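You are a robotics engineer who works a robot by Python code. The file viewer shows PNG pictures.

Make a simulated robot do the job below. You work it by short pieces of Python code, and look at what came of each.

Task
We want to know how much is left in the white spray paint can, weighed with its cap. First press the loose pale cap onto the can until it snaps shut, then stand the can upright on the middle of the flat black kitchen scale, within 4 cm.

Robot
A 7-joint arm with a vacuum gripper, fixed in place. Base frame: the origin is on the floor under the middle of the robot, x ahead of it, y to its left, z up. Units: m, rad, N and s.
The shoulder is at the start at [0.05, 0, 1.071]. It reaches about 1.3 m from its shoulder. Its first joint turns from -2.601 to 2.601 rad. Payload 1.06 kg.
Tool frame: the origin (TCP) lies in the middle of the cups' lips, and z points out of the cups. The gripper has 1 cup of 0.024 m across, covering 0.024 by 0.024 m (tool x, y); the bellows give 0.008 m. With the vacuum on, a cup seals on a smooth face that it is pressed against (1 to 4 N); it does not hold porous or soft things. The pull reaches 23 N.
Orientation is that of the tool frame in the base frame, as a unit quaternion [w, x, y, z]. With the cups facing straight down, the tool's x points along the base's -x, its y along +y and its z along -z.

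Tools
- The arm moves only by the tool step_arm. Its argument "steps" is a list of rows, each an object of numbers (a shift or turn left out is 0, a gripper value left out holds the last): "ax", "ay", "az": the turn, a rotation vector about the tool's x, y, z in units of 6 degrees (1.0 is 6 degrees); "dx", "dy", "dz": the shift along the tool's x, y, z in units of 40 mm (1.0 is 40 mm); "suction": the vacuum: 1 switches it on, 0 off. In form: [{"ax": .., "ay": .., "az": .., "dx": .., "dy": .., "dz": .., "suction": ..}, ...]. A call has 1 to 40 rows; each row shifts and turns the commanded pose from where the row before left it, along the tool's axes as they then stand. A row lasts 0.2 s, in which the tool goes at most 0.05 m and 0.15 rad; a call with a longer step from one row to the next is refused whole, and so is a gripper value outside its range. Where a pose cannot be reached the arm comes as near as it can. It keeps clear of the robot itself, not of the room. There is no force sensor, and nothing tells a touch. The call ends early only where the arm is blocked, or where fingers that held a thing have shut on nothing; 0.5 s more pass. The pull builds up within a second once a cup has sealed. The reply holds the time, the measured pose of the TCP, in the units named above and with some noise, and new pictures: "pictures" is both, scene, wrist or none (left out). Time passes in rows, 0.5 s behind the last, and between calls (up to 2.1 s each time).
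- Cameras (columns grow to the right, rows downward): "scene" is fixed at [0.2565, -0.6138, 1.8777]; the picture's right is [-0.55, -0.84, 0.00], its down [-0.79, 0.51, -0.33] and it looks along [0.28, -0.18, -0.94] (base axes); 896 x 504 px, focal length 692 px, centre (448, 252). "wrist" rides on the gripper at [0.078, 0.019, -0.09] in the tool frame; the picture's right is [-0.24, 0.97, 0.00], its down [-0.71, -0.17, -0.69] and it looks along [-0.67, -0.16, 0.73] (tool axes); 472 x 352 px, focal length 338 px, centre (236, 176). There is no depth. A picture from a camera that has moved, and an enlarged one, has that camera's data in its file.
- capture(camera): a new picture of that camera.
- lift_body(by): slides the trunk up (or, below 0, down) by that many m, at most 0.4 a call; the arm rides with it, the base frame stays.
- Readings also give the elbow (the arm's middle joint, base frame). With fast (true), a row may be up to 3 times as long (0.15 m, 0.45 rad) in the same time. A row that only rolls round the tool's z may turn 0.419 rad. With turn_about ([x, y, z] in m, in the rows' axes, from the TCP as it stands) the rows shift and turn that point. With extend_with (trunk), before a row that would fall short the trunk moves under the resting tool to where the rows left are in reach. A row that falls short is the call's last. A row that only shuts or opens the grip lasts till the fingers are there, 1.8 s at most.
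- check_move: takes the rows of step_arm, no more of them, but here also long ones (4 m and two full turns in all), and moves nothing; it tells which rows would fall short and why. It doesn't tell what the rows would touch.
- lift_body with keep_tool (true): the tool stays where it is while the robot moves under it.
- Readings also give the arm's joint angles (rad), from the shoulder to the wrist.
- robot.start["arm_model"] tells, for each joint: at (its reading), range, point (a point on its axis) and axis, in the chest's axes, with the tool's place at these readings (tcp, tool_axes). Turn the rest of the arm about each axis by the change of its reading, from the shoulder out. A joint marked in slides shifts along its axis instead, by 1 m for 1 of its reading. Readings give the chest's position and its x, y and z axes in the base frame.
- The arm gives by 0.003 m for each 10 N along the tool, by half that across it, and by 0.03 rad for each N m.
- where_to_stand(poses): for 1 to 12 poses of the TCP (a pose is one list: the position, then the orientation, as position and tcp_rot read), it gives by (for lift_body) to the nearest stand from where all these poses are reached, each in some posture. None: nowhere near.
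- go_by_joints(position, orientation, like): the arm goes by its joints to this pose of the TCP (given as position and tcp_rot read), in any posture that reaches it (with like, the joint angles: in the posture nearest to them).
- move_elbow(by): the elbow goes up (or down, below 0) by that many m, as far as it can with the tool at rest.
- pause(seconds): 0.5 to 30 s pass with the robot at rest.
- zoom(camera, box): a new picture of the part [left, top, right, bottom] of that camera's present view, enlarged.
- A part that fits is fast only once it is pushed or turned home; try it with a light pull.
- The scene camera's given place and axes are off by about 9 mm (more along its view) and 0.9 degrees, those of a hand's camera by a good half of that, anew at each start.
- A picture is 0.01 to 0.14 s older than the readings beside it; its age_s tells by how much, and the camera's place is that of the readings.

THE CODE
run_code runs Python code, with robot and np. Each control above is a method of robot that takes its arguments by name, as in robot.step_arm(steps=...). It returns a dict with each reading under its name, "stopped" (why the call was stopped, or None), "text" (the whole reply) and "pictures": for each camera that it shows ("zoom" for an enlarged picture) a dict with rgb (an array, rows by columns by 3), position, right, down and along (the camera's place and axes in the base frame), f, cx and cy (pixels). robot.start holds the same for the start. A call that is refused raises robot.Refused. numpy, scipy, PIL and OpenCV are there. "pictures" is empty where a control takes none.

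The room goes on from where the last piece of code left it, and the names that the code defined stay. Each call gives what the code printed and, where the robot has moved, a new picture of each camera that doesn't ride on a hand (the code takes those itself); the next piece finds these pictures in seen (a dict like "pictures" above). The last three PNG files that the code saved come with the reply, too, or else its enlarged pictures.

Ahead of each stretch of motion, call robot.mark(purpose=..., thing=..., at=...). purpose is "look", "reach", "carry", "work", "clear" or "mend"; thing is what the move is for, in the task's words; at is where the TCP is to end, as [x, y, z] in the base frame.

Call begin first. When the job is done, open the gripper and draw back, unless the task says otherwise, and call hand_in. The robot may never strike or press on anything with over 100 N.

Request:
begin()

```text
The code runs in /workdir/runs/start0.
time_s: 0.0
position: [-0.0049, -0.7335, 1.1784]
tcp_rot: [0.0, 0.0, 1.0, 0.001]
joint angles: [1.646, 1.962, 0.166, 0.148, 0.0, -1.962, -1.644]
elbow: [0.0009, -0.6428, 1.3356]
trunk travel left (down, up): [-0.566, 0.144]
chest position: [0.0003, -0.0003, 1.0722]
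chest axes: [[1.0, -0.0004, 0.0], [0.0004, 1.0, 0.0001], [0.0, -0.0001, 1.0]]
at 0 s; pictures: scene
```

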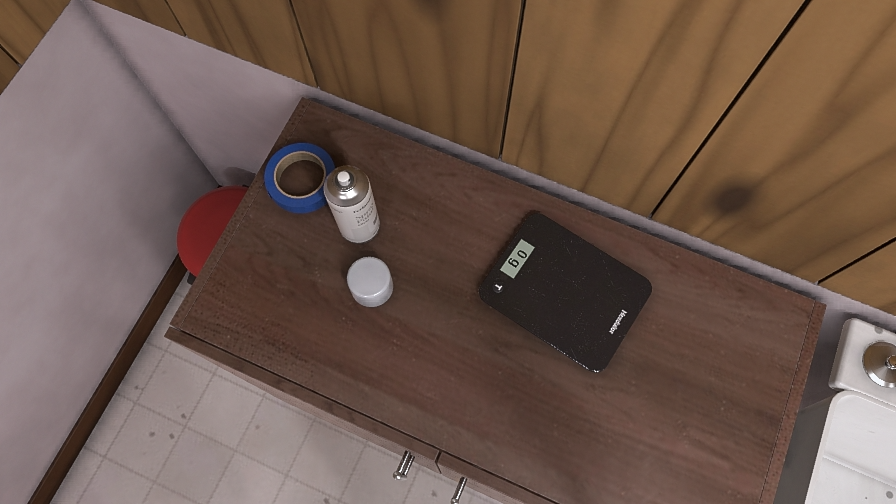

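```python
from PIL import Image
s=robot.start
for k,v in s.items():
    if k!='pictures': print(k,v)
for k,p in s['pictures'].items():
    print(k,{a:b for a,b in p.items() if a!='rgb'})
w=robot.capture(camera='wrist')
print({a:b for a,b in w['pictures']['wrist'].items() if a!='rgb'})
W0=w['pictures']['wrist']
Image.fromarray(W0['rgb']).resize((944,704)).save('w.png')
z1=robot.zoom(camera='scene',box=[250,130,450,330])['pictures']['zoom']
Image.fromarray(z1['rgb']).save('z1.png')
print({a:b for a,b in z1.items() if a!='rgb'}, z1['rgb'].shape)
```

```text
stopped None
text time_s: 0.0
position: [-0.0049, -0.7335, 1.1784]
tcp_rot: [0.0, 0.0, 1.0, 0.001]
joint angles: [1.646, 1.962, 0.166, 0.148, 0.0, -1.962, -1.644]
elbow: [0.0009, -0.6428, 1.3356]
trunk travel left (down, up): [-0.566, 0.144]
chest position: [0.0003, -0.0003, 1.0722]
chest axes: [[1.0, -0.0004, 0.0], [0.0004, 1.0, 0.0001], [0.0, -0.0001, 1.0]]
time_s 0.0
position [-0.0049, -0.7335, 1.1784]
tcp_rot [0.0, 0.0, 1.0, 0.001]
joint angles [1.646, 1.962, 0.166, 0.148, 0.0, -1.962, -1.644]
elbow [0.0009, -0.6428, 1.3356]
trunk travel left (down, up) [-0.566, 0.144]
chest position [0.0003, -0.0003, 1.0722]
chest axes [[1.0, -0.0004, 0.0], [0.0004, 1.0, 0.0001], [0.0, -0.0001, 1.0]]
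arm_model {'at': [1.64532, 1.9614, 0.16581, 0.14888, 0.0, -1.9614, -1.64497], 'range': [[-2.56563, 2.56563], [0.66323, 2.40855], [0.0, 0.31416], [0.0, 0.31416], [-2.86234, 2.86234], [-2.00713, 2.00713], [-3.00197, 3.00197]], 'point': [[0.05, 0.0001, -0.1299], [0.05, 0.0001, 0.0001], [0.0138, -0.4848, 0.2003], [0.0022, -0.6405, 0.2646], [0.0022, -0.6405, 0.2646], [-0.0047, -0.7327, 0.3027], [-0.0047, -0.7327, 0.2377]], 'axis': [[0.0, -0.0001, -1.0], [-0.9972, 0.0744, 0.0], [-0.0688, -0.9221, 0.3808], [-0.0688, -0.9221, 0.3808], [-0.0688, -0.9221, 0.3808], [-0.9972, 0.0745, 0.0], [0.0, -0.0001, -1.0]], 'slides': [False, False, True, True, False, False, False], 'tcp': [-0.0047, -0.7327, 0.1097], 'tool_axes': [[-1.0, 0.0004, 0.0], [0.0004, 1.0, -0.0001], [0.0, -0.0001, -1.0]]}
scene {'position': array([ 0.2565, -0.6138,  1.8777]), 'right': array([-0.5451, -0.8384,  0.    ]), 'down': array([-0.7915,  0.5146, -0.3297]), 'along': array([ 0.2764, -0.1797, -0.9441]), 'f': 692.4, 'cx': 448.0, 'cy': 252.0, 'age_s': 0.042}
wrist {'position': array([-0.0828, -0.7143,  1.2701]), 'right': array([ 2.369e-01,  9.716e-01, -6.000e-04]), 'down': array([ 0.7076, -0.1721,  0.6853]), 'along': array([ 0.6657, -0.1627, -0.7282]), 'f': 337.9, 'cx': 236.0, 'cy': 176.0, 'age_s': 0.029}
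{'position': array([-0.0828, -0.7143,  1.2701]), 'right': array([ 2.369e-01,  9.716e-01, -6.000e-04]), 'down': array([ 0.7076, -0.1721,  0.6853]), 'along': array([ 0.6657, -0.1627, -0.7282]), 'f': 337.9, 'cx': 236.0, 'cy': 176.0, 'age_s': 0.029}
{'position': array([ 0.2565, -0.6138,  1.8777]), 'right': array([-0.5451, -0.8384,  0.    ]), 'down': array([-0.7915,  0.5146, -0.3297]), 'along': array([ 0.2764, -0.1797, -0.9441]), 'f': 1744.8, 'cx': 695.0, 'cy': 307.4, 'age_s': 0.042} (504, 896, 3)
at 0 s; pictures: w.png, z1.png
```

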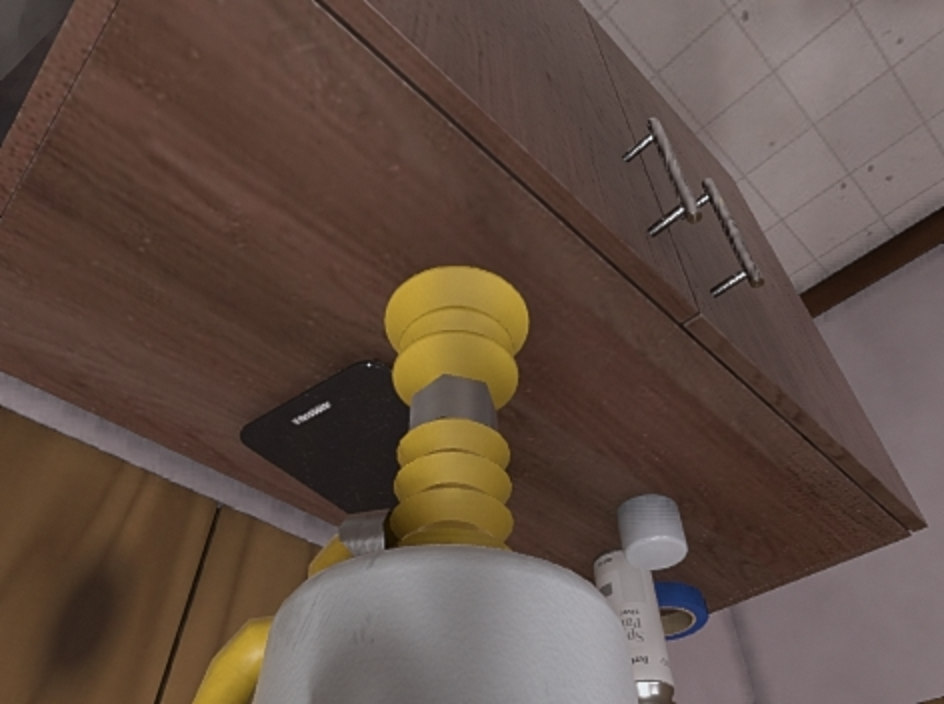

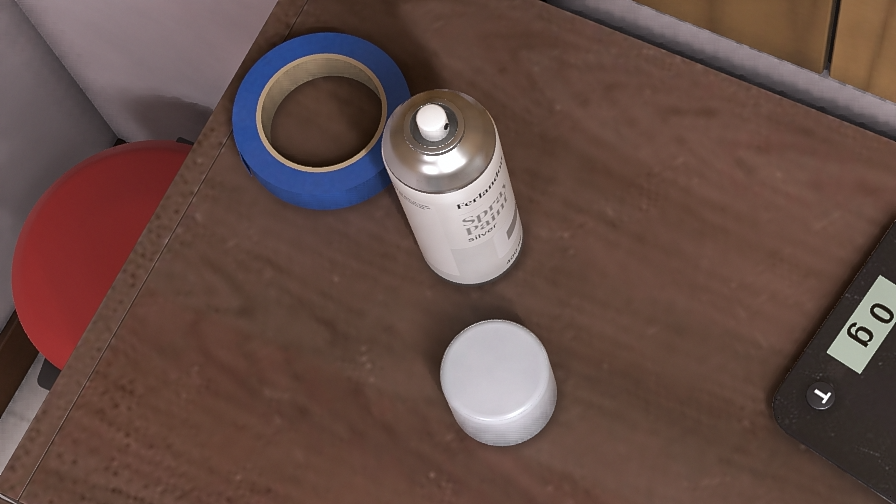

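```python
def zoom(cam,box,name=None):
    z=robot.zoom(camera=cam,box=box)['pictures']['zoom']
    if name: Image.fromarray(z['rgb']).save(name)
    print(name,{a:b for a,b in z.items() if a in('f','cx','cy')}, z['rgb'].shape)
    return z
Zcan=zoom('scene',[280,158,436,246],'a.png')
Zcap=zoom('scene',[296,240,446,324],'b.png')
Zw0=zoom('wrist',[258,238,410,352],'c.png')
```

```text
a.png {'f': 3965.4, 'cx': 963.5, 'cy': 538.4} (504, 896, 3)
b.png {'f': 4135.7, 'cx': 907.9, 'cy': 72.8} (504, 896, 3)
c.png {'f': 1043.3, 'cx': -66.6, 'cy': -191.4} (352, 472, 3)
at 0 s; pictures: a.png, b.png, c.png
```

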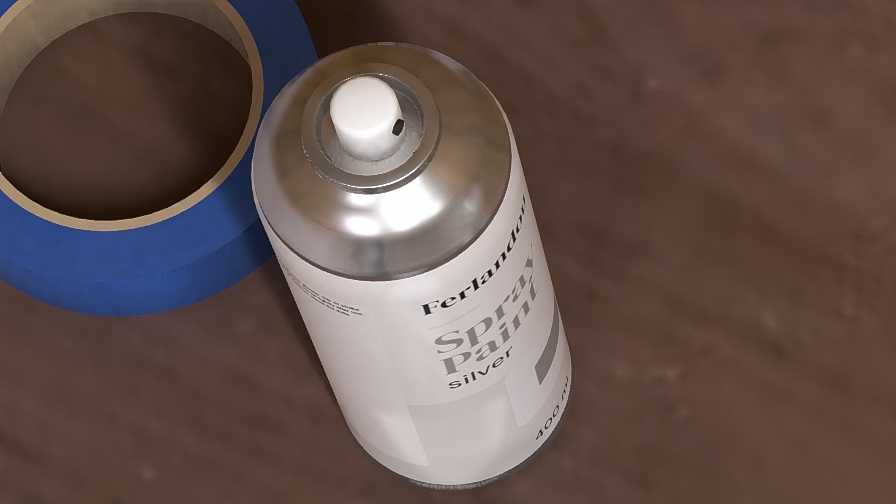

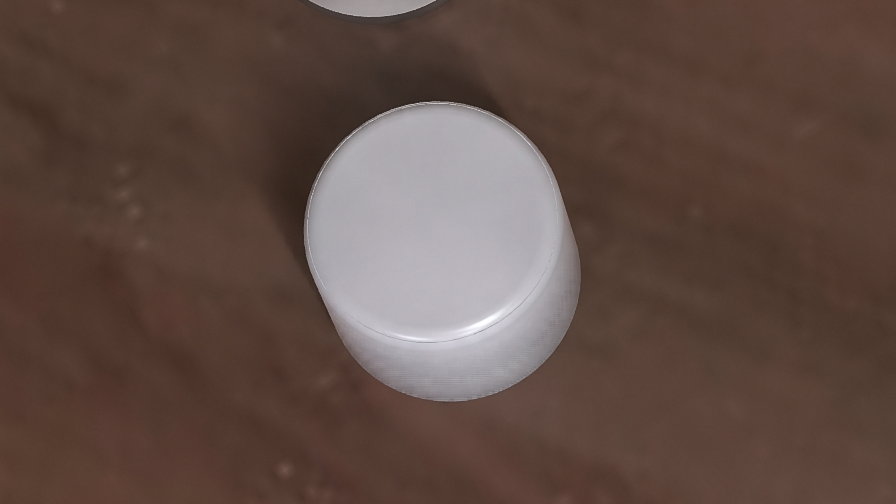

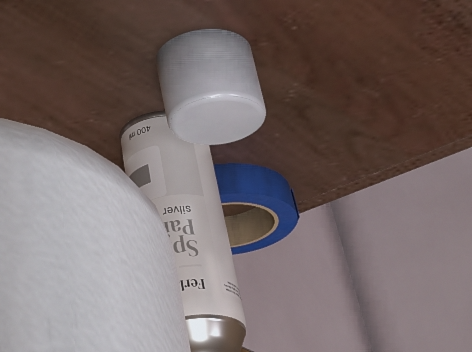

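```python
def ray(p,u,v):
    d=np.array(p['along'])+np.array(p['right'])*(u-p['cx'])/p['f']+np.array(p['down'])*(v-p['cy'])/p['f']
    return np.array(p['position']),d/np.linalg.norm(d)
def proj(p,X):
    d=np.array(X)-p['position']
    z=d@p['along']
    return np.stack([p['cx']+p['f']*(d@p['right'])/z,p['cy']+p['f']*(d@p['down'])/z],-1)
def tri(*rs):
    A=np.zeros((3,3));b=np.zeros(3)
    for o,d in rs:
        M=np.eye(3)-np.outer(d,d);A+=M;b+=M@o
    X=np.linalg.solve(A,b)
    return X,[round(float(np.linalg.norm(np.cross(X-o,d))),4) for o,d in rs]
def onz(p,u,v,z):
    o,d=ray(p,u,v);return o+d*(z-o[2])/d[2]
np.set_printoptions(precision=4,suppress=True)
S0=s['pictures']['scene']
print('captop',tri(ray(Zcap,433,221),ray(Zw0,217,118)))
print('silver',tri(ray(Zcan,481,372),ray(Zw0,176,210)))
print('400',tri(ray(Zcan,553,412),ray(Zw0,140,132)))
print('logo',tri(ray(S0,618,321),ray(W0,156,206.5)))
print('corner',tri(ray(S0,168,325),ray(W0,456,267)))
Zs=zoom('scene',[420,195,720,385],'a.png')
Zs2=zoom('wrist',[100,160,230,270],'b.png')
```

```text
captop (array([ 0.5729, -0.6796,  0.9038]), [0.0004, 0.0004])
silver (array([ 0.6386, -0.7156,  0.9324]), [0.0009, 0.0009])
400 (array([ 0.6439, -0.7324,  0.8678]), [0.0003, 0.0003])
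logo (array([ 0.3221, -0.9592,  0.8696]), [0.0005, 0.0005])
corner (array([ 0.6886, -0.3908,  0.8548]), [0.0002, 0.0002])
a.png {'f': 1836.6, 'cx': 124.4, 'cy': 151.2} (504, 896, 3)
b.png {'f': 1081.2, 'cx': 463.2, 'cy': 51.2} (352, 472, 3)
at 0 s; pictures: a.png, b.png
```

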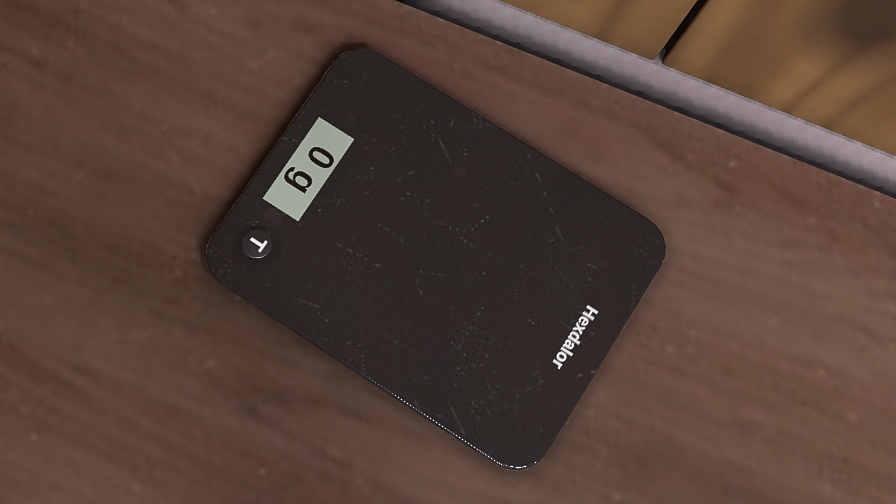

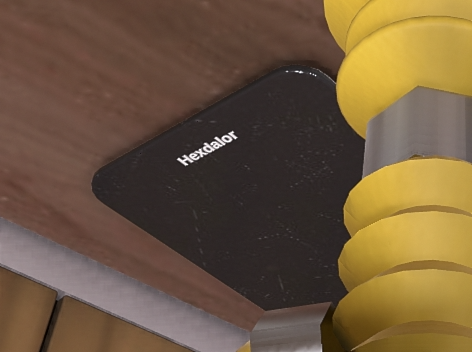

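```python
from scipy.spatial.transform import Rotation as Rot
from scipy.optimize import least_squares
import cv2
zt=0.852
print('can bottom centre',onz(Zcan,460,386,zt))
for z in (1.0,1.01,1.02,1.03): print(z,onz(Zcan,382,161,z))
for z in (1.04,1.05,1.06): print('nozzle',z,onz(Zcan,363,106,z))
print('cap bottom',onz(Zcap,456,284,zt))
for uv in [(303,97),(825,303),(168,325),(299,175)]: print(uv,onz(S0,*uv,zt))
cs=[onz(Zs,*uv,0.87) for uv in [(350,35),(677,235),(527,482),(195,263)]]
print(np.array(cs),np.mean(cs,0))
R0=np.diag([-1.,1,-1])
def Ryaw(deg): return Rot.from_euler('z',deg,degrees=True).as_matrix()@R0
def q2R(q): return Rot.from_quat([q[1],q[2],q[3],q[0]]).as_matrix()
def R2q(R):
    q=Rot.from_matrix(R).as_quat();return [q[3],q[0],q[1],q[2]]
Rs=q2R(s['tcp_rot']);ps=np.array(s['position'])
print(w['position'],w['tcp_rot']) if 'position' in w else print(w.keys())
camt=Rs.T@(W0['position']-ps); camR=Rs.T@np.stack([W0['right'],W0['down'],W0['along']],1)
print(camt,camR)
def wcam(p,R):
    M=R@camR
    return dict(position=p+R@camt,right=M[:,0],down=M[:,1],along=M[:,2],f=337.9,cx=236,cy=176)
pts=np.array([[.573,-.68,.903],[.67,-.722,1.05],[.67,-.722,1.02],[.67,-.722,.852]])
for p,y in [((.48,-.68,1.10),-35),((.48,-.68,1.10),-45),((.5,-.67,1.12),-50),((.573,-.68,.96),-70),((.573,-.68,1.13),-70)]:
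    print(p,y,proj(wcam(np.array(p),Ryaw(y)),pts).round().tolist())
```

```text
can bottom centre [ 0.6706 -0.7162  0.852 ]
1.0 [ 0.6716 -0.7155  1.    ]
1.01 [ 0.6669 -0.7143  1.01  ]
1.02 [ 0.6621 -0.7132  1.02  ]
1.03 [ 0.6574 -0.712   1.03  ]
nozzle 1.04 [ 0.6672 -0.7142  1.04  ]
nozzle 1.05 [ 0.6623 -0.713   1.05  ]
nozzle 1.06 [ 0.6574 -0.7118  1.06  ]
cap bottom [ 0.572  -0.6798  0.852 ]
(303, 97) [ 0.9256 -0.7544  0.852 ]
(825, 303) [ 0.1731 -1.2475  0.852 ]
(168, 325) [ 0.6897 -0.39    0.852 ]
(299, 175) [ 0.801  -0.6777  0.852 ]
[[ 0.5398 -0.9579  0.87  ]
 [ 0.3366 -1.043   0.87  ]
 [ 0.2709 -0.8857  0.87  ]
 [ 0.4731 -0.8026  0.87  ]] [ 0.4051 -0.9223  0.87  ]
dict_keys(['stopped', 'text', 'taken', 'pictures'])
[ 0.0779  0.0194 -0.0917] [[-0.2369 -0.7076 -0.6657]
 [ 0.9716 -0.1707 -0.1642]
 [ 0.0025 -0.6856  0.7279]]
(0.48, -0.68, 1.1) -35 [[313.0, 72.0], [382.0, 272.0], [371.0, 241.0], [331.0, 127.0]]
(0.48, -0.68, 1.1) -45 [[326.0, 58.0], [426.0, 256.0], [411.0, 224.0], [357.0, 111.0]]
(0.5, -0.67, 1.12) -50 [[303.0, 41.0], [407.0, 224.0], [393.0, 195.0], [346.0, 92.0]]
(0.573, -0.68, 0.96) -70 [[236.0, 86.0], [572.0, 527.0], [508.0, 399.0], [368.0, 119.0]]
(0.573, -0.68, 1.13) -70 [[237.0, -12.0], [380.0, 143.0], [367.0, 117.0], [323.0, 29.0]]
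at 0 s; pictures: none, as the robot has not moved
```

```python
cmd=dict(p=np.array(s['position']),R=q2R(s['tcp_rot']))
def rows_for(poses,suction=None):
    p,R=cmd['p'].copy(),cmd['R'].copy();rows=[]
    for p2,R2 in poses:
        d=R.T@(p2-p)/0.04; a=Rot.from_matrix(R.T@R2).as_rotvec()/np.radians(6)
        r=dict(dx=float(d[0]),dy=float(d[1]),dz=float(d[2]),ax=float(a[0]),ay=float(a[1]),az=float(a[2]))
        if suction is not None: r['suction']=suction
        rows.append(r);p,R=p2,R2
    return rows
def path(ctrl,R2=None,n=10):
    # Bezier through control points with eased timing
    P=[cmd['p']]+[np.array(c,float) for c in ctrl]
    ts=np.linspace(0,1,400)
    Q=np.repeat(np.array(P)[None],400,0)
    while Q.shape[1]>1: Q=Q[:,:-1]*(1-ts)[:,None,None]+Q[:,1:]*ts[:,None,None]
    Q=Q[:,0];L=np.r_[0,np.cumsum(np.linalg.norm(np.diff(Q,axis=0),axis=1))]
    R1=cmd['R'];R2=R1 if R2 is None else R2
    rv=Rot.from_matrix(R1.T@R2).as_rotvec();out=[]
    for i in range(1,n+1):
        t=i/n;e=0.3*t+0.7*(3*t*t-2*t**3)
        out.append((np.array([np.interp(e*L[-1],L,Q[:,k]) for k in range(3)]),R1@Rot.from_rotvec(rv*e).as_matrix()))
    return out
log=[]
def run(poses,suction=None,rows=None):
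    rows=rows or rows_for(poses,suction)
    r=robot.step_arm(steps=rows,pictures='both')
    cmd['p'],cmd['R']=poses[-1][0].copy(),poses[-1][1].copy()
    print(r['text']);print('stopped',r['stopped'],'cmd',cmd['p'])
    log.append(r);return r
Zcup0=zoom('wrist',[176,120,283,200])
P=path([(0.25,-0.715,1.17),(0.48,-0.69,1.09)],Ryaw(-40),14)
print(robot.check_move(steps=rows_for(P+[(np.array([.573,-.68,.9]),Ryaw(-70)),(np.array([.573,-.68,1.12]),Ryaw(-70)),(np.array([.67,-.716,1.12]),Ryaw(-70)),(np.array([.67,-.716,1.03]),Ryaw(-70)),(np.array([.405,-.922,1.08]),Ryaw(-70))]))['text'])
robot.mark(purpose='reach',thing='pale cap',at=[0.48,-0.69,1.09])
r1=run(P)
W1=r1['pictures']['wrist'];S1=r1['pictures']['scene']
Image.fromarray(W1['rgb']).resize((944,704)).save('w.png')
```

```text
None {'f': 1486.7, 'cx': 264.6, 'cy': 246.4} (352, 472, 3)
every row is in reach
time_s: 3.2
position: [0.48, -0.6893, 1.0908]
tcp_rot: [0.0, 0.341, 0.94, -0.002]
joint angles: [1.012, 1.827, 0.187, 0.173, -0.003, -1.824, -0.318]
elbow: [0.4312, -0.6065, 1.2599]
joints allow a turn about the tool's z of: [3.316, -2.618]
trunk travel left (down, up): [-0.566, 0.144]
chest position: [0.0002, -0.0003, 1.0722]
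chest axes: [[1.0, 0.0, 0.0001], [0.0, 1.0, 0.0001], [-0.0001, -0.0001, 1.0]]
stopped None cmd [ 0.48 -0.69  1.09]
at 3 s; pictures: scene, w.png
```

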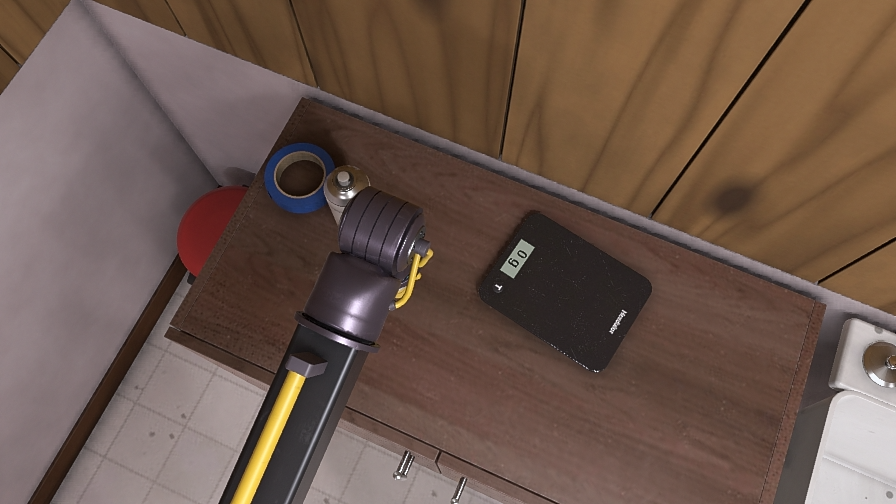

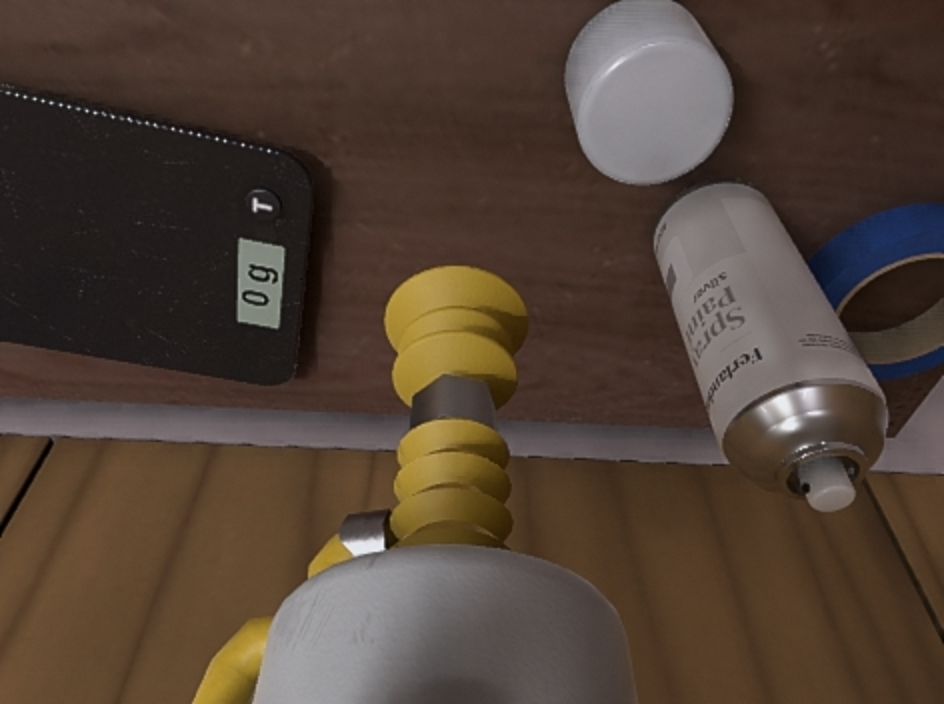

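```python
Z1can=zoom('wrist',[335,170,455,260],'a.png')
Z1cap=zoom('wrist',[258,0,392,100],'b.png')
Z1body=zoom('wrist',[300,80,460,200],'c.png')
Z1sc=zoom('wrist',[40,60,220,195])
Z1cup=zoom('wrist',[176,120,283,200])
for z in (W1,Z1can,Z1cap,Z1body,Z1sc): print(z['position'],z['along'],z['right'])
for n in 'abc': Image.open(n+'.png').resize((944,704),Image.BICUBIC).save(n+'.png')
```

```text
a.png {'f': 1321.5, 'cx': -385.9, 'cy': 23.5} (352, 472, 3)
b.png {'f': 1189.4, 'cx': -77.3, 'cy': 619.5} (352, 472, 3)
c.png {'f': 991.1, 'cx': -186.4, 'cy': 281.6} (352, 472, 3)
None {'f': 881.0, 'cx': 512.4, 'cy': 302.5} (352, 472, 3)
None {'f': 1486.7, 'cx': 264.6, 'cy': 246.4} (352, 472, 3)
[ 0.4335 -0.6261  1.1804] [ 0.4085 -0.5538 -0.7256] [ 0.8036  0.5951 -0.0019]
[ 0.4335 -0.6261  1.1804] [ 0.4085 -0.5538 -0.7256] [ 0.8036  0.5951 -0.0019]
[ 0.4335 -0.6261  1.1804] [ 0.4085 -0.5538 -0.7256] [ 0.8036  0.5951 -0.0019]
[ 0.4335 -0.6261  1.1804] [ 0.4085 -0.5538 -0.7256] [ 0.8036  0.5951 -0.0019]
[ 0.4335 -0.6261  1.1804] [ 0.4085 -0.5538 -0.7256] [ 0.8036  0.5951 -0.0019]
at 3 s; pictures: a.png, b.png, c.png
```

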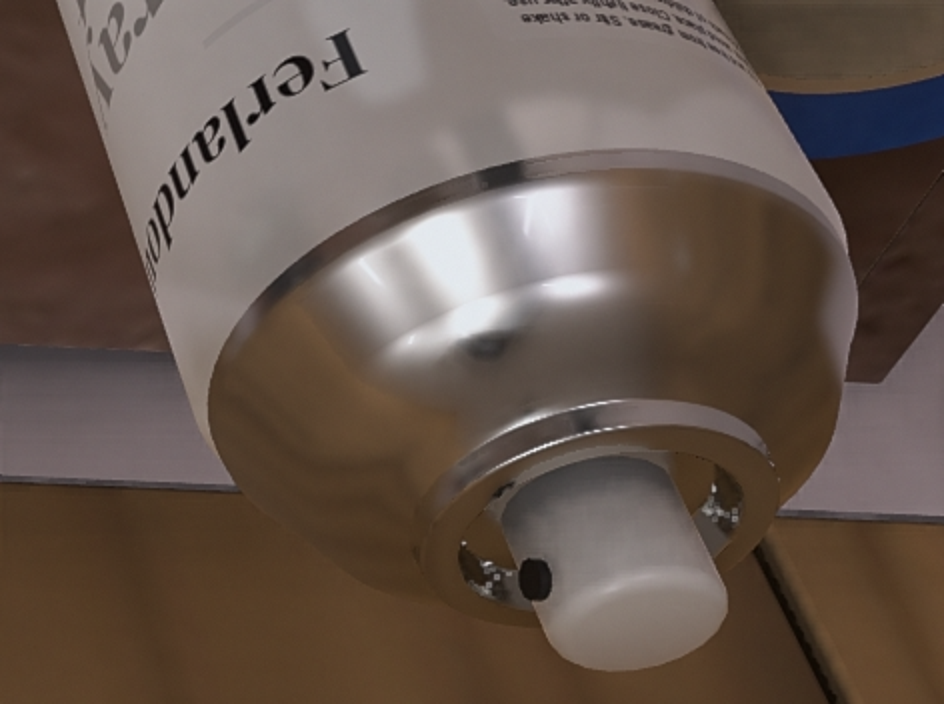

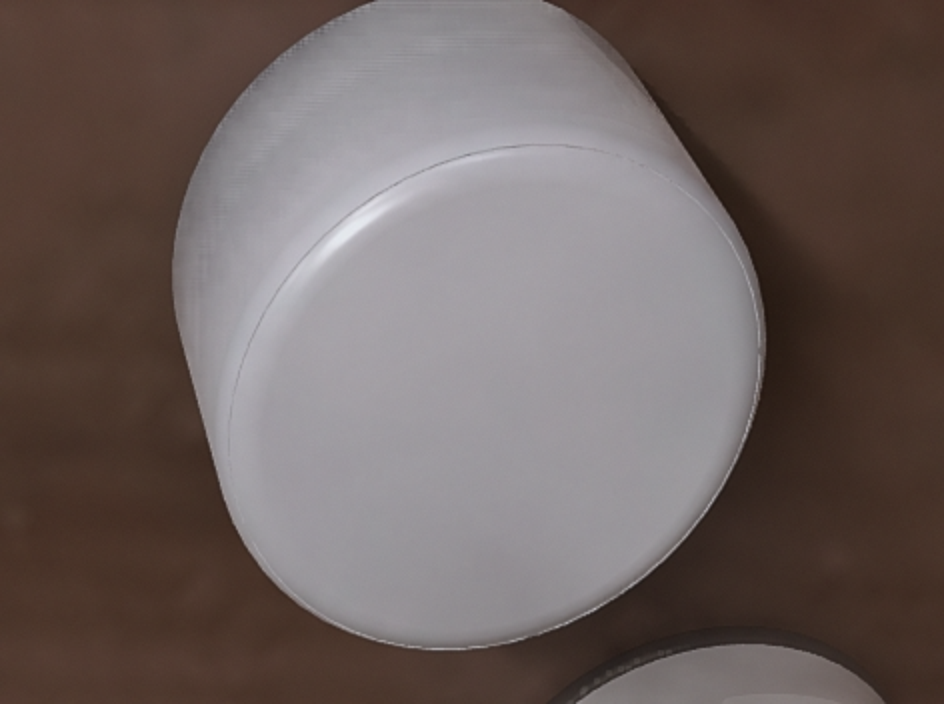

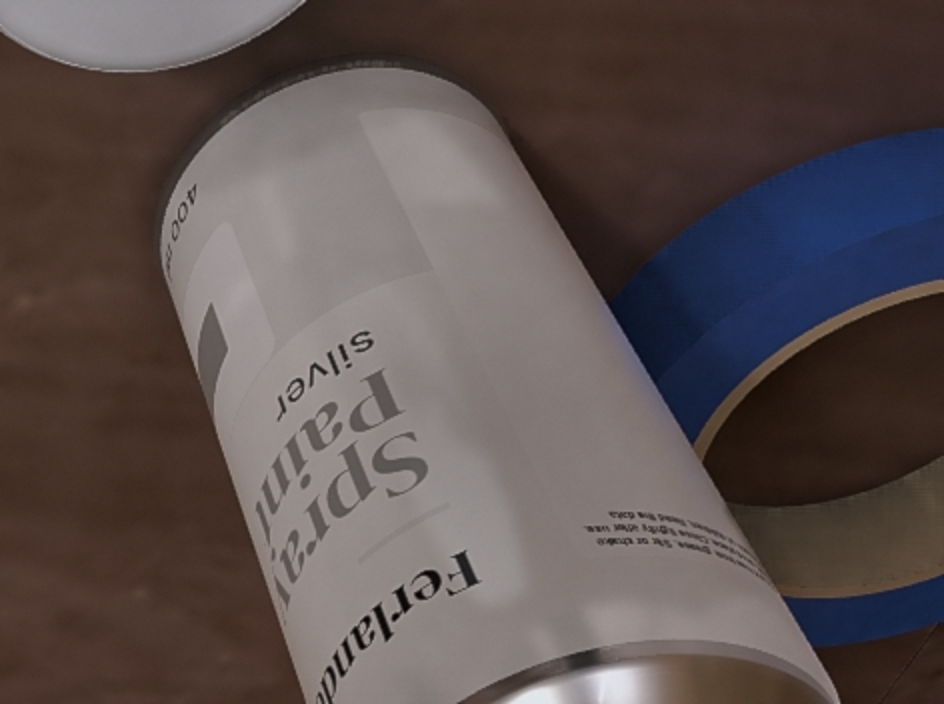

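```python
def up(z,name,k=2):
    im=Image.fromarray(z['rgb']);im.resize((im.width*k,im.height*k),Image.BICUBIC).save(name)
up(Z1cup,'a.png');up(Z1sc,'b.png');up(Zw0,'c.png')
print(tri(ray(Zcap,433,221),ray(Z1cap,247,198)))
print(tri(ray(Zw0,217,118),ray(Z1cap,247,198)))
print(tri(ray(Zcan,363,104),ray(Z1can,319,311)))
print(tri(ray(Zcan,398,127),ray(Z1can,268,290)))
```

```text
(array([ 0.5787, -0.682 ,  0.8844]), [0.0008, 0.0008])
(array([ 0.5676, -0.6789,  0.9065]), [0.0005, 0.0005])
(array([ 0.6695, -0.7165,  1.0347]), [0.0015, 0.0015])
(array([ 0.6618, -0.7208,  1.0308]), [0.0015, 0.0015])
at 3 s; pictures: a.png, b.png, c.png
```

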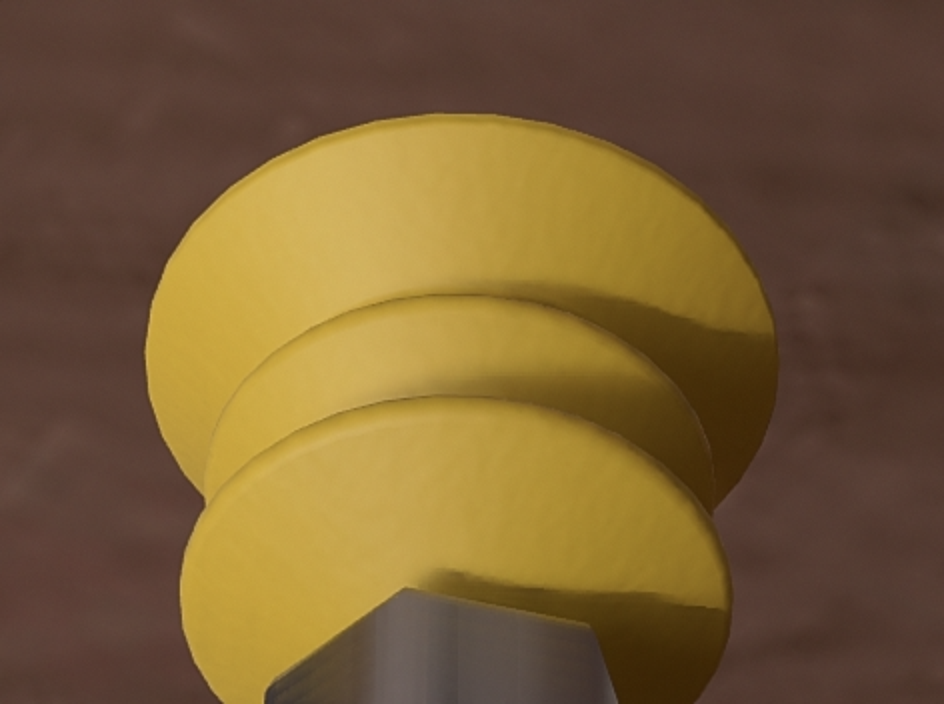

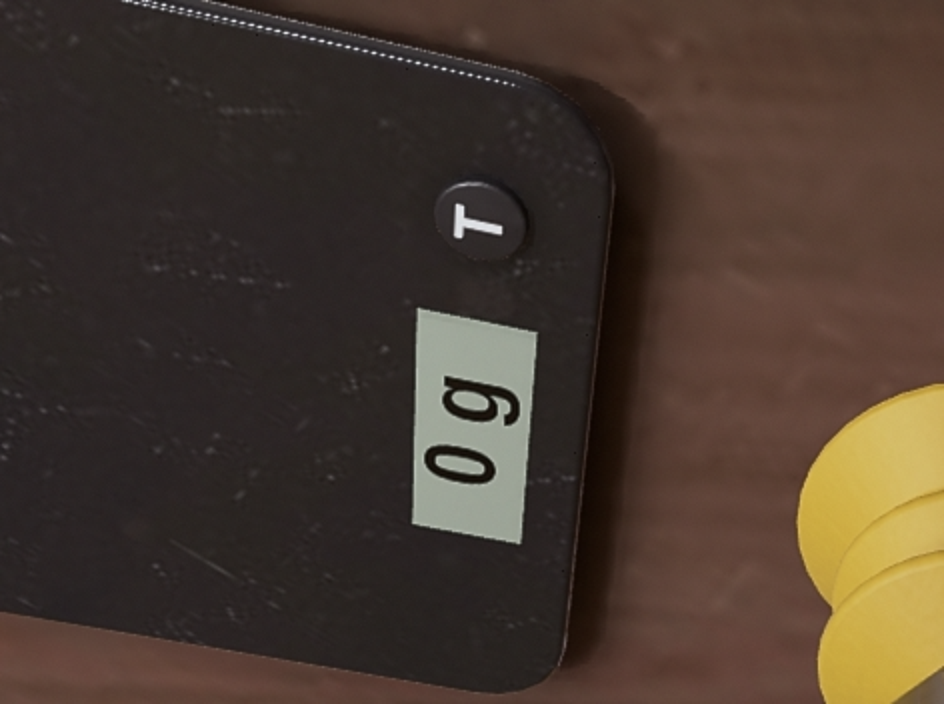

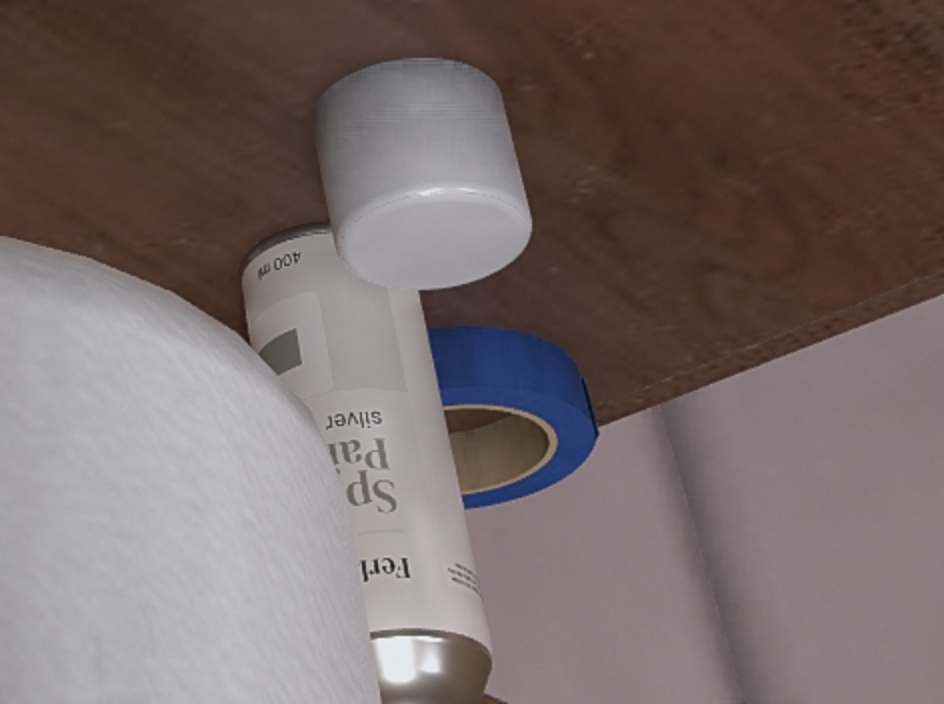

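```python
views={'S':('scene',S0),'W0':('wrist',W0),'W1':('wrist',W1)}
CO=[];PO=[]
def nrm(z,pts,k): 
    a=np.array(pts,float).reshape(-1,2)/k
    return (a-[z['cx'],z['cy']])/z['f']
def addc(name,view,z,pts,k=1,sig=1.0): CO.append(dict(name=name,view=view,xy=nrm(z,pts,k),sig=sig/z['f'],z=z))
def addp(name,view,z,pt,k=1,sig=1.0): PO.append(dict(name=name,view=view,xy=nrm(z,pt,k)[0],sig=sig/z['f'],z=z))
addc('seam','S',Zcap,[(433,103.5),(308,230),(430,342),(558,215),(356,323),(505,319)],1,1.5)
addc('seam','W1',Z1cap,[(540,144),(400,181),(300,263),(245,355),(229,440),(640,163),(715,220),(759,340),(745,430),(680,541),(570,621),(445,648),(320,615),(255,550)],2)
addc('seam','W0',Zw0,[(440,187),(380,200),(337,243),(435,288),(530,228),(500,197)],2)
addc('capb','S',Zcap,[(450,402),(580,280),(560,343),(510,387),(385,385),(352,355)],1,1.5)
addc('capb','W1',Z1cap,[(173,265),(190,180),(240,97),(300,42),(370,3)],2)
addc('capb','W0',Zw0,[(420,58),(360,68),(325,92),(480,70)],2)
addc('sh','S',Zcan,[(380,281),(300,258),(262,215),(450,260),(497,210),(512,160)],1,1.5)
addc('sh','W1',Z1can,[(640,149),(500,165),(400,198),(300,260),(235,325),(208,400),(750,162),(820,203)],2)
addc('sh','W0',Zw0,[(410,628),(372,631),(460,635),(485,650)],2)
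addc('lb','S',Zcan,[(455,485),(400,473),(510,470),(555,428)],1,1.5)
addc('lb','W1',Z1body,[(370,68),(300,80),(230,120),(180,180),(440,78)],2)
addc('lb','W0',Zw0,[(325,232),(280,243),(250,262)],2)
addc('vo','W1',Z1can,[(640,425),(540,441),(460,488),(424,555),(740,445),(778,495),(470,612)],2)
addc('vo','S',Zcan,[(370,62),(302,125),(370,187),(439,125)],1,1.5)
addc('vi','W1',Z1can,[(630,446),(520,474),(459,555),(744,490),(500,600)],2)
addc('vi','S',Zcan,[(370,73),(314,124),(370,175),(426,124)],1,1.5)
for i,(a,b) in enumerate(zip([(320,117),(354,139),(298,221),(263,199)],[(521,544),(412,523),(418,308),(538,332)])):
    addp('d%d'%i,'S',Zs,a,1,.7);addp('d%d'%i,'W1',Z1sc,b,2,.7)
addp('hole','S',Zcan,(398,127));addp('hole','W1',Z1can,(536,580),2)
addp('logo','S',Zs,(576,338),1,1.5);addp('logo','W0',Zs2,(207,148),1,1.5)
addp('g1','S',Zcan,(407,404),1,1.5);addp('g1','W1',Z1body,(434,271),2);addp('g1','W0',Zw0,(407,392),2)
addp('g2','S',Zcan,(540,386),1,1.5);addp('g2','W1',Z1body,(212,302),2);addp('g2','W0',Zw0,(296,328),2)
cupxy=nrm(Z1cup,[(465,113),(300,146),(200,215),(146,345),(170,450),(600,136),(700,200),(778,360),(755,455)],2)
owner={'seam':'cap','capb':'cap','sh':'can','lb':'can','vo':'can','vi':'can'}
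init={'scene':np.zeros(6),'wrist':np.zeros(6),'cap':[.573,-.68],'can':[.67,-.716],'seam':[.9,.031],'capb':[.852,.032],'sh':[1.0,.032],'lb':[.856,.032],'vo':[1.02,.016],'vi':[1.02,.013],'cup':[0.,.012]}
def Mof(p):
    M=np.stack([p['right'],p['down'],p['along']],1);U,_,V=np.linalg.svd(M);return U@V
def campose(X,v):
    kind,p=views[v];M=Mof(p);e=X[kind]
    o=p['position']+M@e[:3];M2=M@Rot.from_rotvec(e[3:]).as_matrix()
    if kind=='wrist':
        n=X['n'+v];tcp=p['position']-M@camR.T@camt;Rn=Rot.from_rotvec(n[3:]).as_matrix()
        o=tcp+n[:3]+Rn@(o-tcp);M2=Rn@M2
    return o,M2
def circ_res(o,M,xy,c,r):
    def g(xy):
        d=np.c_[xy,np.ones(len(xy))]@M.T;P=o+d*((c[2]-o[2])/d[:,2])[:,None]
        return np.linalg.norm(P[:,:2]-c[:2],axis=1)-r
    g0=g(xy);e=1e-5
    return g0/np.hypot((g(xy+[e,0])-g0)/e,(g(xy+[0,e])-g0)/e)
extra=[]
def solve(verbose=True):
    for v in views:
        if views[v][0]=='wrist': init.setdefault('n'+v,np.zeros(6))
    for n in set(o['name'] for o in PO):
        if n not in init:
            init[n]=tri(*[(views[o['view']][1]['position'],(lambda d:d/np.linalg.norm(d))(Mof(views[o['view']][1])@np.r_[o['xy'],1])) for o in PO if o['name']==n])[0]
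    keys=list(init);sz=np.cumsum([0]+[len(init[k]) for k in keys])
    un=lambda x:{k:x[sz[i]:sz[i+1]] for i,k in enumerate(keys)}
    def res(x,parts=False):
        X=un(x);cp={v:campose(X,v) for v in views};R=[]
        R.append(('ps',X['scene']/[.005,.005,.009,.009,.009,.009]));R.append(('pw',X['wrist']/[.003,.003,.005,.005,.005,.005]))
        for v in views:
            if views[v][0]=='wrist':R.append(('n'+v,X['n'+v]/[.0004,.0004,.0004,.0015,.0015,.0015]))
        for o in CO:
            c=np.r_[X[owner[o['name']]],X[o['name']][0]]
            R.append((o['name']+o['view'],circ_res(*cp[o['view']],o['xy'],c,X[o['name']][1])/o['sig']))
        for o in PO:
            oo,M=cp[o['view']];d=M.T@(X[o['name']]-oo);R.append((o['name']+o['view'],(d[:2]/d[2]-o['xy'])/o['sig']))
        e=X['wrist']
        R.append(('cup',circ_res(camt+camR@e[:3],camR@Rot.from_rotvec(e[3:]).as_matrix(),cupxy,np.array([0,0,X['cup'][0]]),X['cup'][1])*1486))
        R.append(('cupp',(X['cup']-[-.0003,.012])/[.001,.0004]))
        R.append(('flat',np.diff([X['d%d'%i][2] for i in range(4)])/.0002))
        R.append(('flat2',np.array([X['logo'][2]-X['d0'][2],X['vo'][0]-X['vi'][0]])/.0005))
        for f in extra:R+=f(X,cp)
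        return R if parts else np.concatenate([r for _,r in R])
    sol=least_squares(res,np.concatenate([np.array(init[k],float) for k in keys]),x_scale=.001,loss='soft_l1',f_scale=2)
    X=un(sol.x);SD=un(np.sqrt(np.diag(np.linalg.pinv(sol.jac.T@sol.jac))))
    init.update(X)
    if verbose:
        for k in keys:
            if not k.startswith('f_'):print(k,X[k],'+-',SD[k])
        print({n:round(float(np.sqrt(np.mean(r**2))),1) for n,r in res(sol.x,True) if not n.startswith('f_')})
    return X
R1=q2R(r1['tcp_rot']);print(R1.T@(W1['position']-np.array(r1['position'])),R1.T@Mof(W1))
U,_,V=np.linalg.svd(camR+R1.T@Mof(W1));camR=U@V
X=solve()
```

```text
[ 0.0761  0.0183 -0.0898] [[-0.2351 -0.7065 -0.6676]
 [ 0.972  -0.1719 -0.1604]
 [-0.0014 -0.6865  0.7271]]
scene [ 0.0016 -0.0008 -0.0013 -0.0014  0.0008  0.0099] +- [0.0022 0.003  0.0045 0.0029 0.0022 0.0032]
wrist [ 0.0026  0.0005  0.0042 -0.0005 -0.0029  0.0018] +- [0.0002 0.0007 0.003  0.0018 0.0022 0.0027]
cap [ 0.5717 -0.6816] +- [0.0012 0.0018]
can [ 0.67   -0.7184] +- [0.0013 0.0019]
seam [0.9053 0.0309] +- [0.0022 0.0001]
capb [0.8561 0.0328] +- [0.0022 0.0003]
sh [1.0018 0.0316] +- [0.0023 0.0002]
lb [0.8601 0.0322] +- [0.0024 0.0005]
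vo [1.0226 0.0162] +- [0.0023 0.0001]
vi [1.0228 0.0132] +- [0.0023 0.0001]
cup [-0.0004  0.0125] +- [0.001  0.0003]
nW0 [ 0.     -0.0001  0.     -0.0005 -0.0001 -0.0007] +- [0.0004 0.0004 0.0004 0.0015 0.0013 0.0014]
nW1 [-0.      0.0001 -0.      0.     -0.0003  0.0003] +- [0.0004 0.0004 0.0004 0.0014 0.0014 0.0014]
logo [ 0.3165 -0.9554  0.8747] +- [0.0014 0.0014 0.0023]
d0 [ 0.5028 -0.9127  0.8746] +- [0.0011 0.0017 0.0023]
d1 [ 0.4803 -0.9214  0.8746] +- [0.0011 0.0017 0.0023]
hole [ 0.6622 -0.7228  1.0296] +- [0.0013 0.0019 0.0023]
g2 [ 0.6406 -0.7323  0.895 ] +- [0.0014 0.0019 0.0025]
d3 [ 0.4801 -0.8565  0.8746] +- [0.0011 0.0016 0.0023]
d2 [ 0.4579 -0.8656  0.8746] +- [0.0011 0.0016 0.0023]
g1 [ 0.6453 -0.6979  0.9211] +- [0.0014 0.0019 0.0025]
{'ps': 0.5, 'pw': 0.6, 'nW0': 0.2, 'nW1': 0.2, 'seamS': 0.7, 'seamW1': 0.5, 'seamW0': 1.0, 'capbS': 0.4, 'capbW1': 0.4, 'capbW0': 0.5, 'shS': 0.4, 'shW1': 0.7, 'shW0': 0.7, 'lbS': 0.5, 'lbW1': 0.4, 'lbW0': 0.3, 'voW1': 1.5, 'voS': 0.4, 'viW1': 0.9, 'viS': 0.3, 'd0S': 0.3, 'd0W1': 0.3, 'd1S': 0.6, 'd1W1': 0.5, 'd2S': 0.3, 'd2W1': 0.2, 'd3S': 0.3, 'd3W1': 0.2, 'holeS': 0.2, 'holeW1': 0.1, 'logoS': 0.2, 'logoW0': 0.3, 'g1S': 0.1, 'g1W1': 0.2, 'g1W0': 0.2, 'g2S': 0.1, 'g2W1': 0.1, 'g2W0': 0.1, 'cup': 0.9, 'cupp': 0.9, 'flat': 0.0, 'flat2': 0.2}
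at 3 s; pictures: none, as the robot has not moved
```

```python
for i in range(4):
    c=robot.capture(camera='wrist');z=c['pictures']['wrist'];print(c['text'],c['taken'],z['position'],z['along'],z['right'],z['age_s'])
am=s['arm_model']
def fk(r):
    q=np.array(r['joint angles'])-am['at'];p=np.array(am['tcp']);R=np.array(am['tool_axes']).T
    for i in range(6,-1,-1):
        a=np.array(am['axis'][i]);o=np.array(am['point'][i])
        if am['slides'][i]:p=p+a*q[i]
        else:
            Q=Rot.from_rotvec(a*q[i]).as_matrix();p=o+Q@(p-o);R=Q@R
    return p+r['chest position']
print(fk(s),fk(r1),r1['joint angles'])
```

```text
taken  [ 0.4335 -0.6261  1.1804] [ 0.4085 -0.5538 -0.7256] [ 0.8036  0.5951 -0.0019] 0.026
taken  [ 0.4335 -0.6261  1.1804] [ 0.4085 -0.5538 -0.7256] [ 0.8036  0.5951 -0.0019] 0.026
taken  [ 0.4335 -0.6261  1.1804] [ 0.4085 -0.5538 -0.7256] [ 0.8036  0.5951 -0.0019] 0.026
taken  [ 0.4335 -0.6261  1.1804] [ 0.4085 -0.5538 -0.7256] [ 0.8036  0.5951 -0.0019] 0.026
[-0.0048 -0.7321  1.1821] [ 0.4809 -0.69    1.0922] [1.012, 1.827, 0.187, 0.173, -0.003, -1.824, -0.318]
at 3 s; pictures: none, as the robot has not moved
```

```python
camt=np.array([0.0777,0.019,-0.09])
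robot.mark(purpose='reach',thing='pale cap',at=[0.5717,-0.6816,0.955])
r2=run(path([(0.565,-0.683,1.05),(0.5717,-0.6816,0.955)],Ryaw(-70),7))
W2=r2['pictures']['wrist'];up(W2,'w.png')
R2=q2R(r2['tcp_rot']);print(R2.T@(W2['position']-np.array(r2['position'])),R2.T@Mof(W2),fk(r2))
Z2cap=zoom('wrist',[115,0,345,172]);up(Z2cap,'a.png')
Z2can=zoom('wrist',[272,60,472,210]);Z2can2=zoom('wrist',[272,170,472,320]);Z2sc=zoom('wrist',[0,130,160,290]);
Zs2cup=zoom('scene',[280,190,460,320],'b.png')
```

```text
time_s: 5.1
position: [0.5721, -0.6815, 0.9559]
tcp_rot: [0.002, 0.573, 0.82, -0.003]
joint angles: [0.916, 1.663, 0.197, 0.183, -0.005, -1.656, 0.305]
elbow: [0.5127, -0.5994, 1.1424]
joints allow a turn about the tool's z of: [2.618, -3.316]
trunk travel left (down, up): [-0.566, 0.144]
chest position: [0.0003, -0.0003, 1.0722]
chest axes: [[1.0, 0.0, 0.0], [0.0, 1.0, 0.0001], [0.0, -0.0001, 1.0]]
stopped None cmd [ 0.5717 -0.6816  0.955 ]
[ 0.0771  0.0182 -0.0902] [[-0.2357 -0.7081 -0.6656]
 [ 0.9718 -0.1725 -0.1606]
 [-0.0011 -0.6847  0.7288]] [ 0.5719 -0.6811  0.9585]
None {'f': 691.5, 'cx': 248.3, 'cy': 360.2} (352, 472, 3)
None {'f': 792.9, 'cx': -81.8, 'cy': 272.2} (352, 472, 3)
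None {'f': 792.9, 'cx': -81.8, 'cy': 14.1} (352, 472, 3)
None {'f': 743.3, 'cx': 519.2, 'cy': 101.2} (352, 472, 3)
b.png {'f': 2684.2, 'cx': 750.4, 'cy': 240.4} (504, 896, 3)
at 5 s; pictures: scene, w.png, a.png, b.png
```

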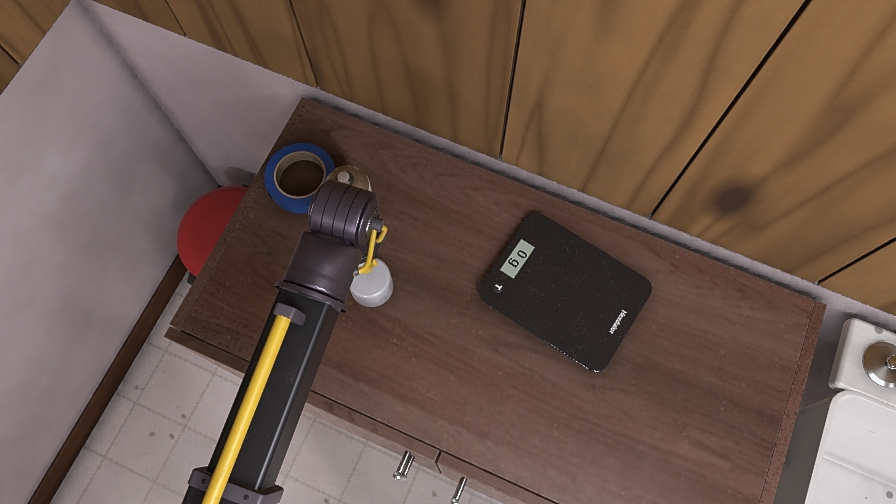

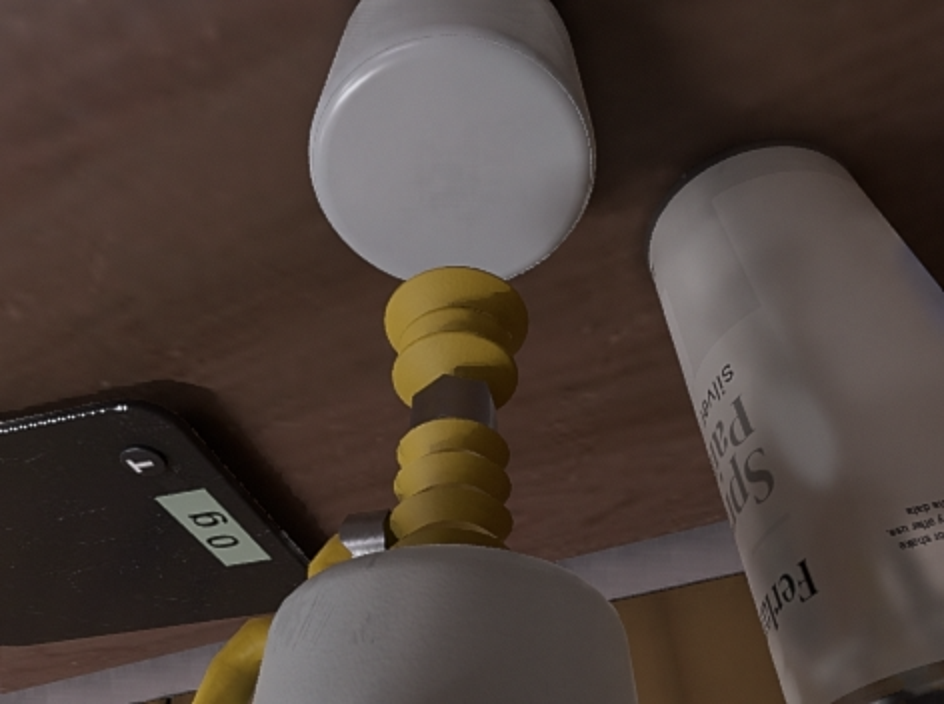

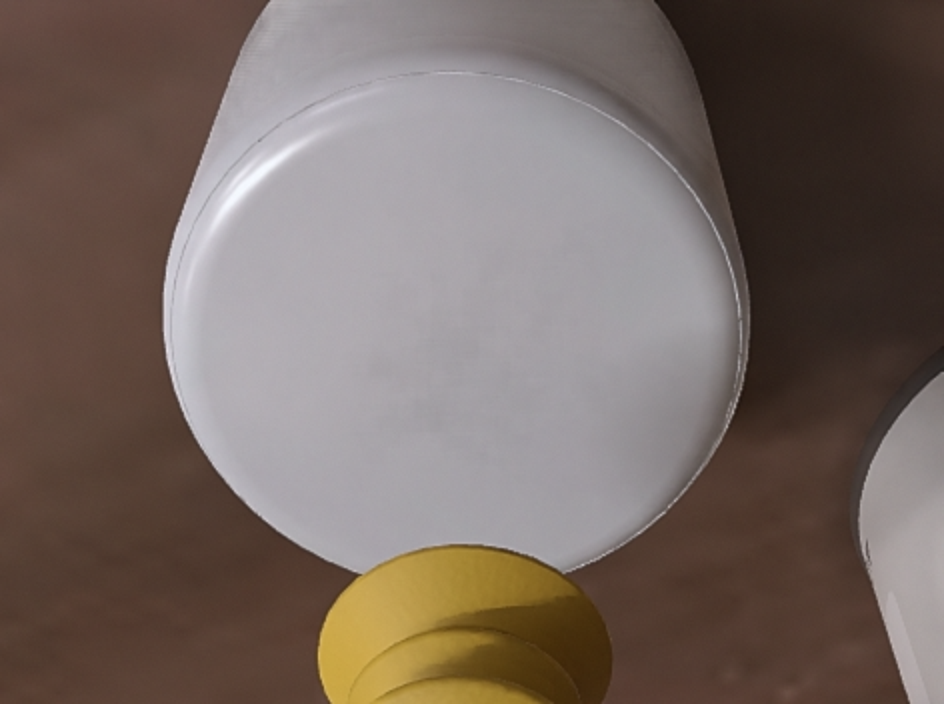

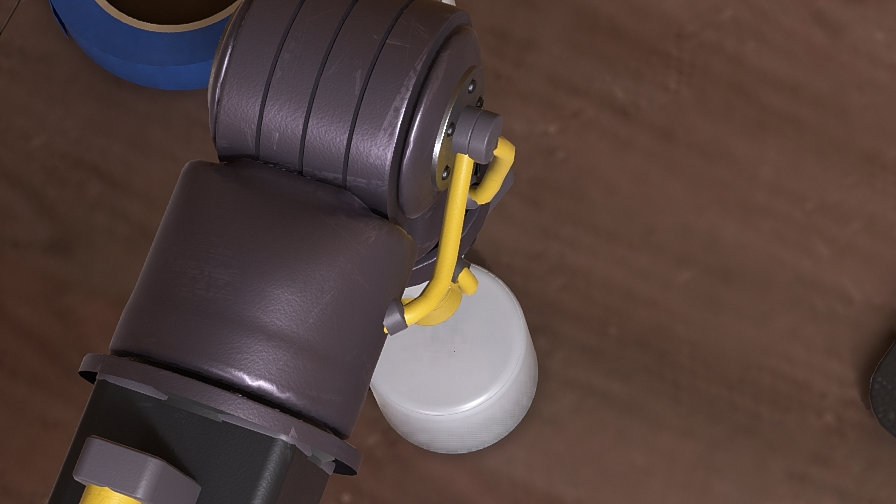

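```python
up(Z2can,'a.png');up(Z2sc,'b.png');Zs2cup=zoom('scene',[330,245,410,290],'c.png')
```

```text
c.png {'f': 7754.5, 'cx': 1321.6, 'cy': 78.4} (504, 896, 3)
at 5 s; pictures: a.png, b.png, c.png
```

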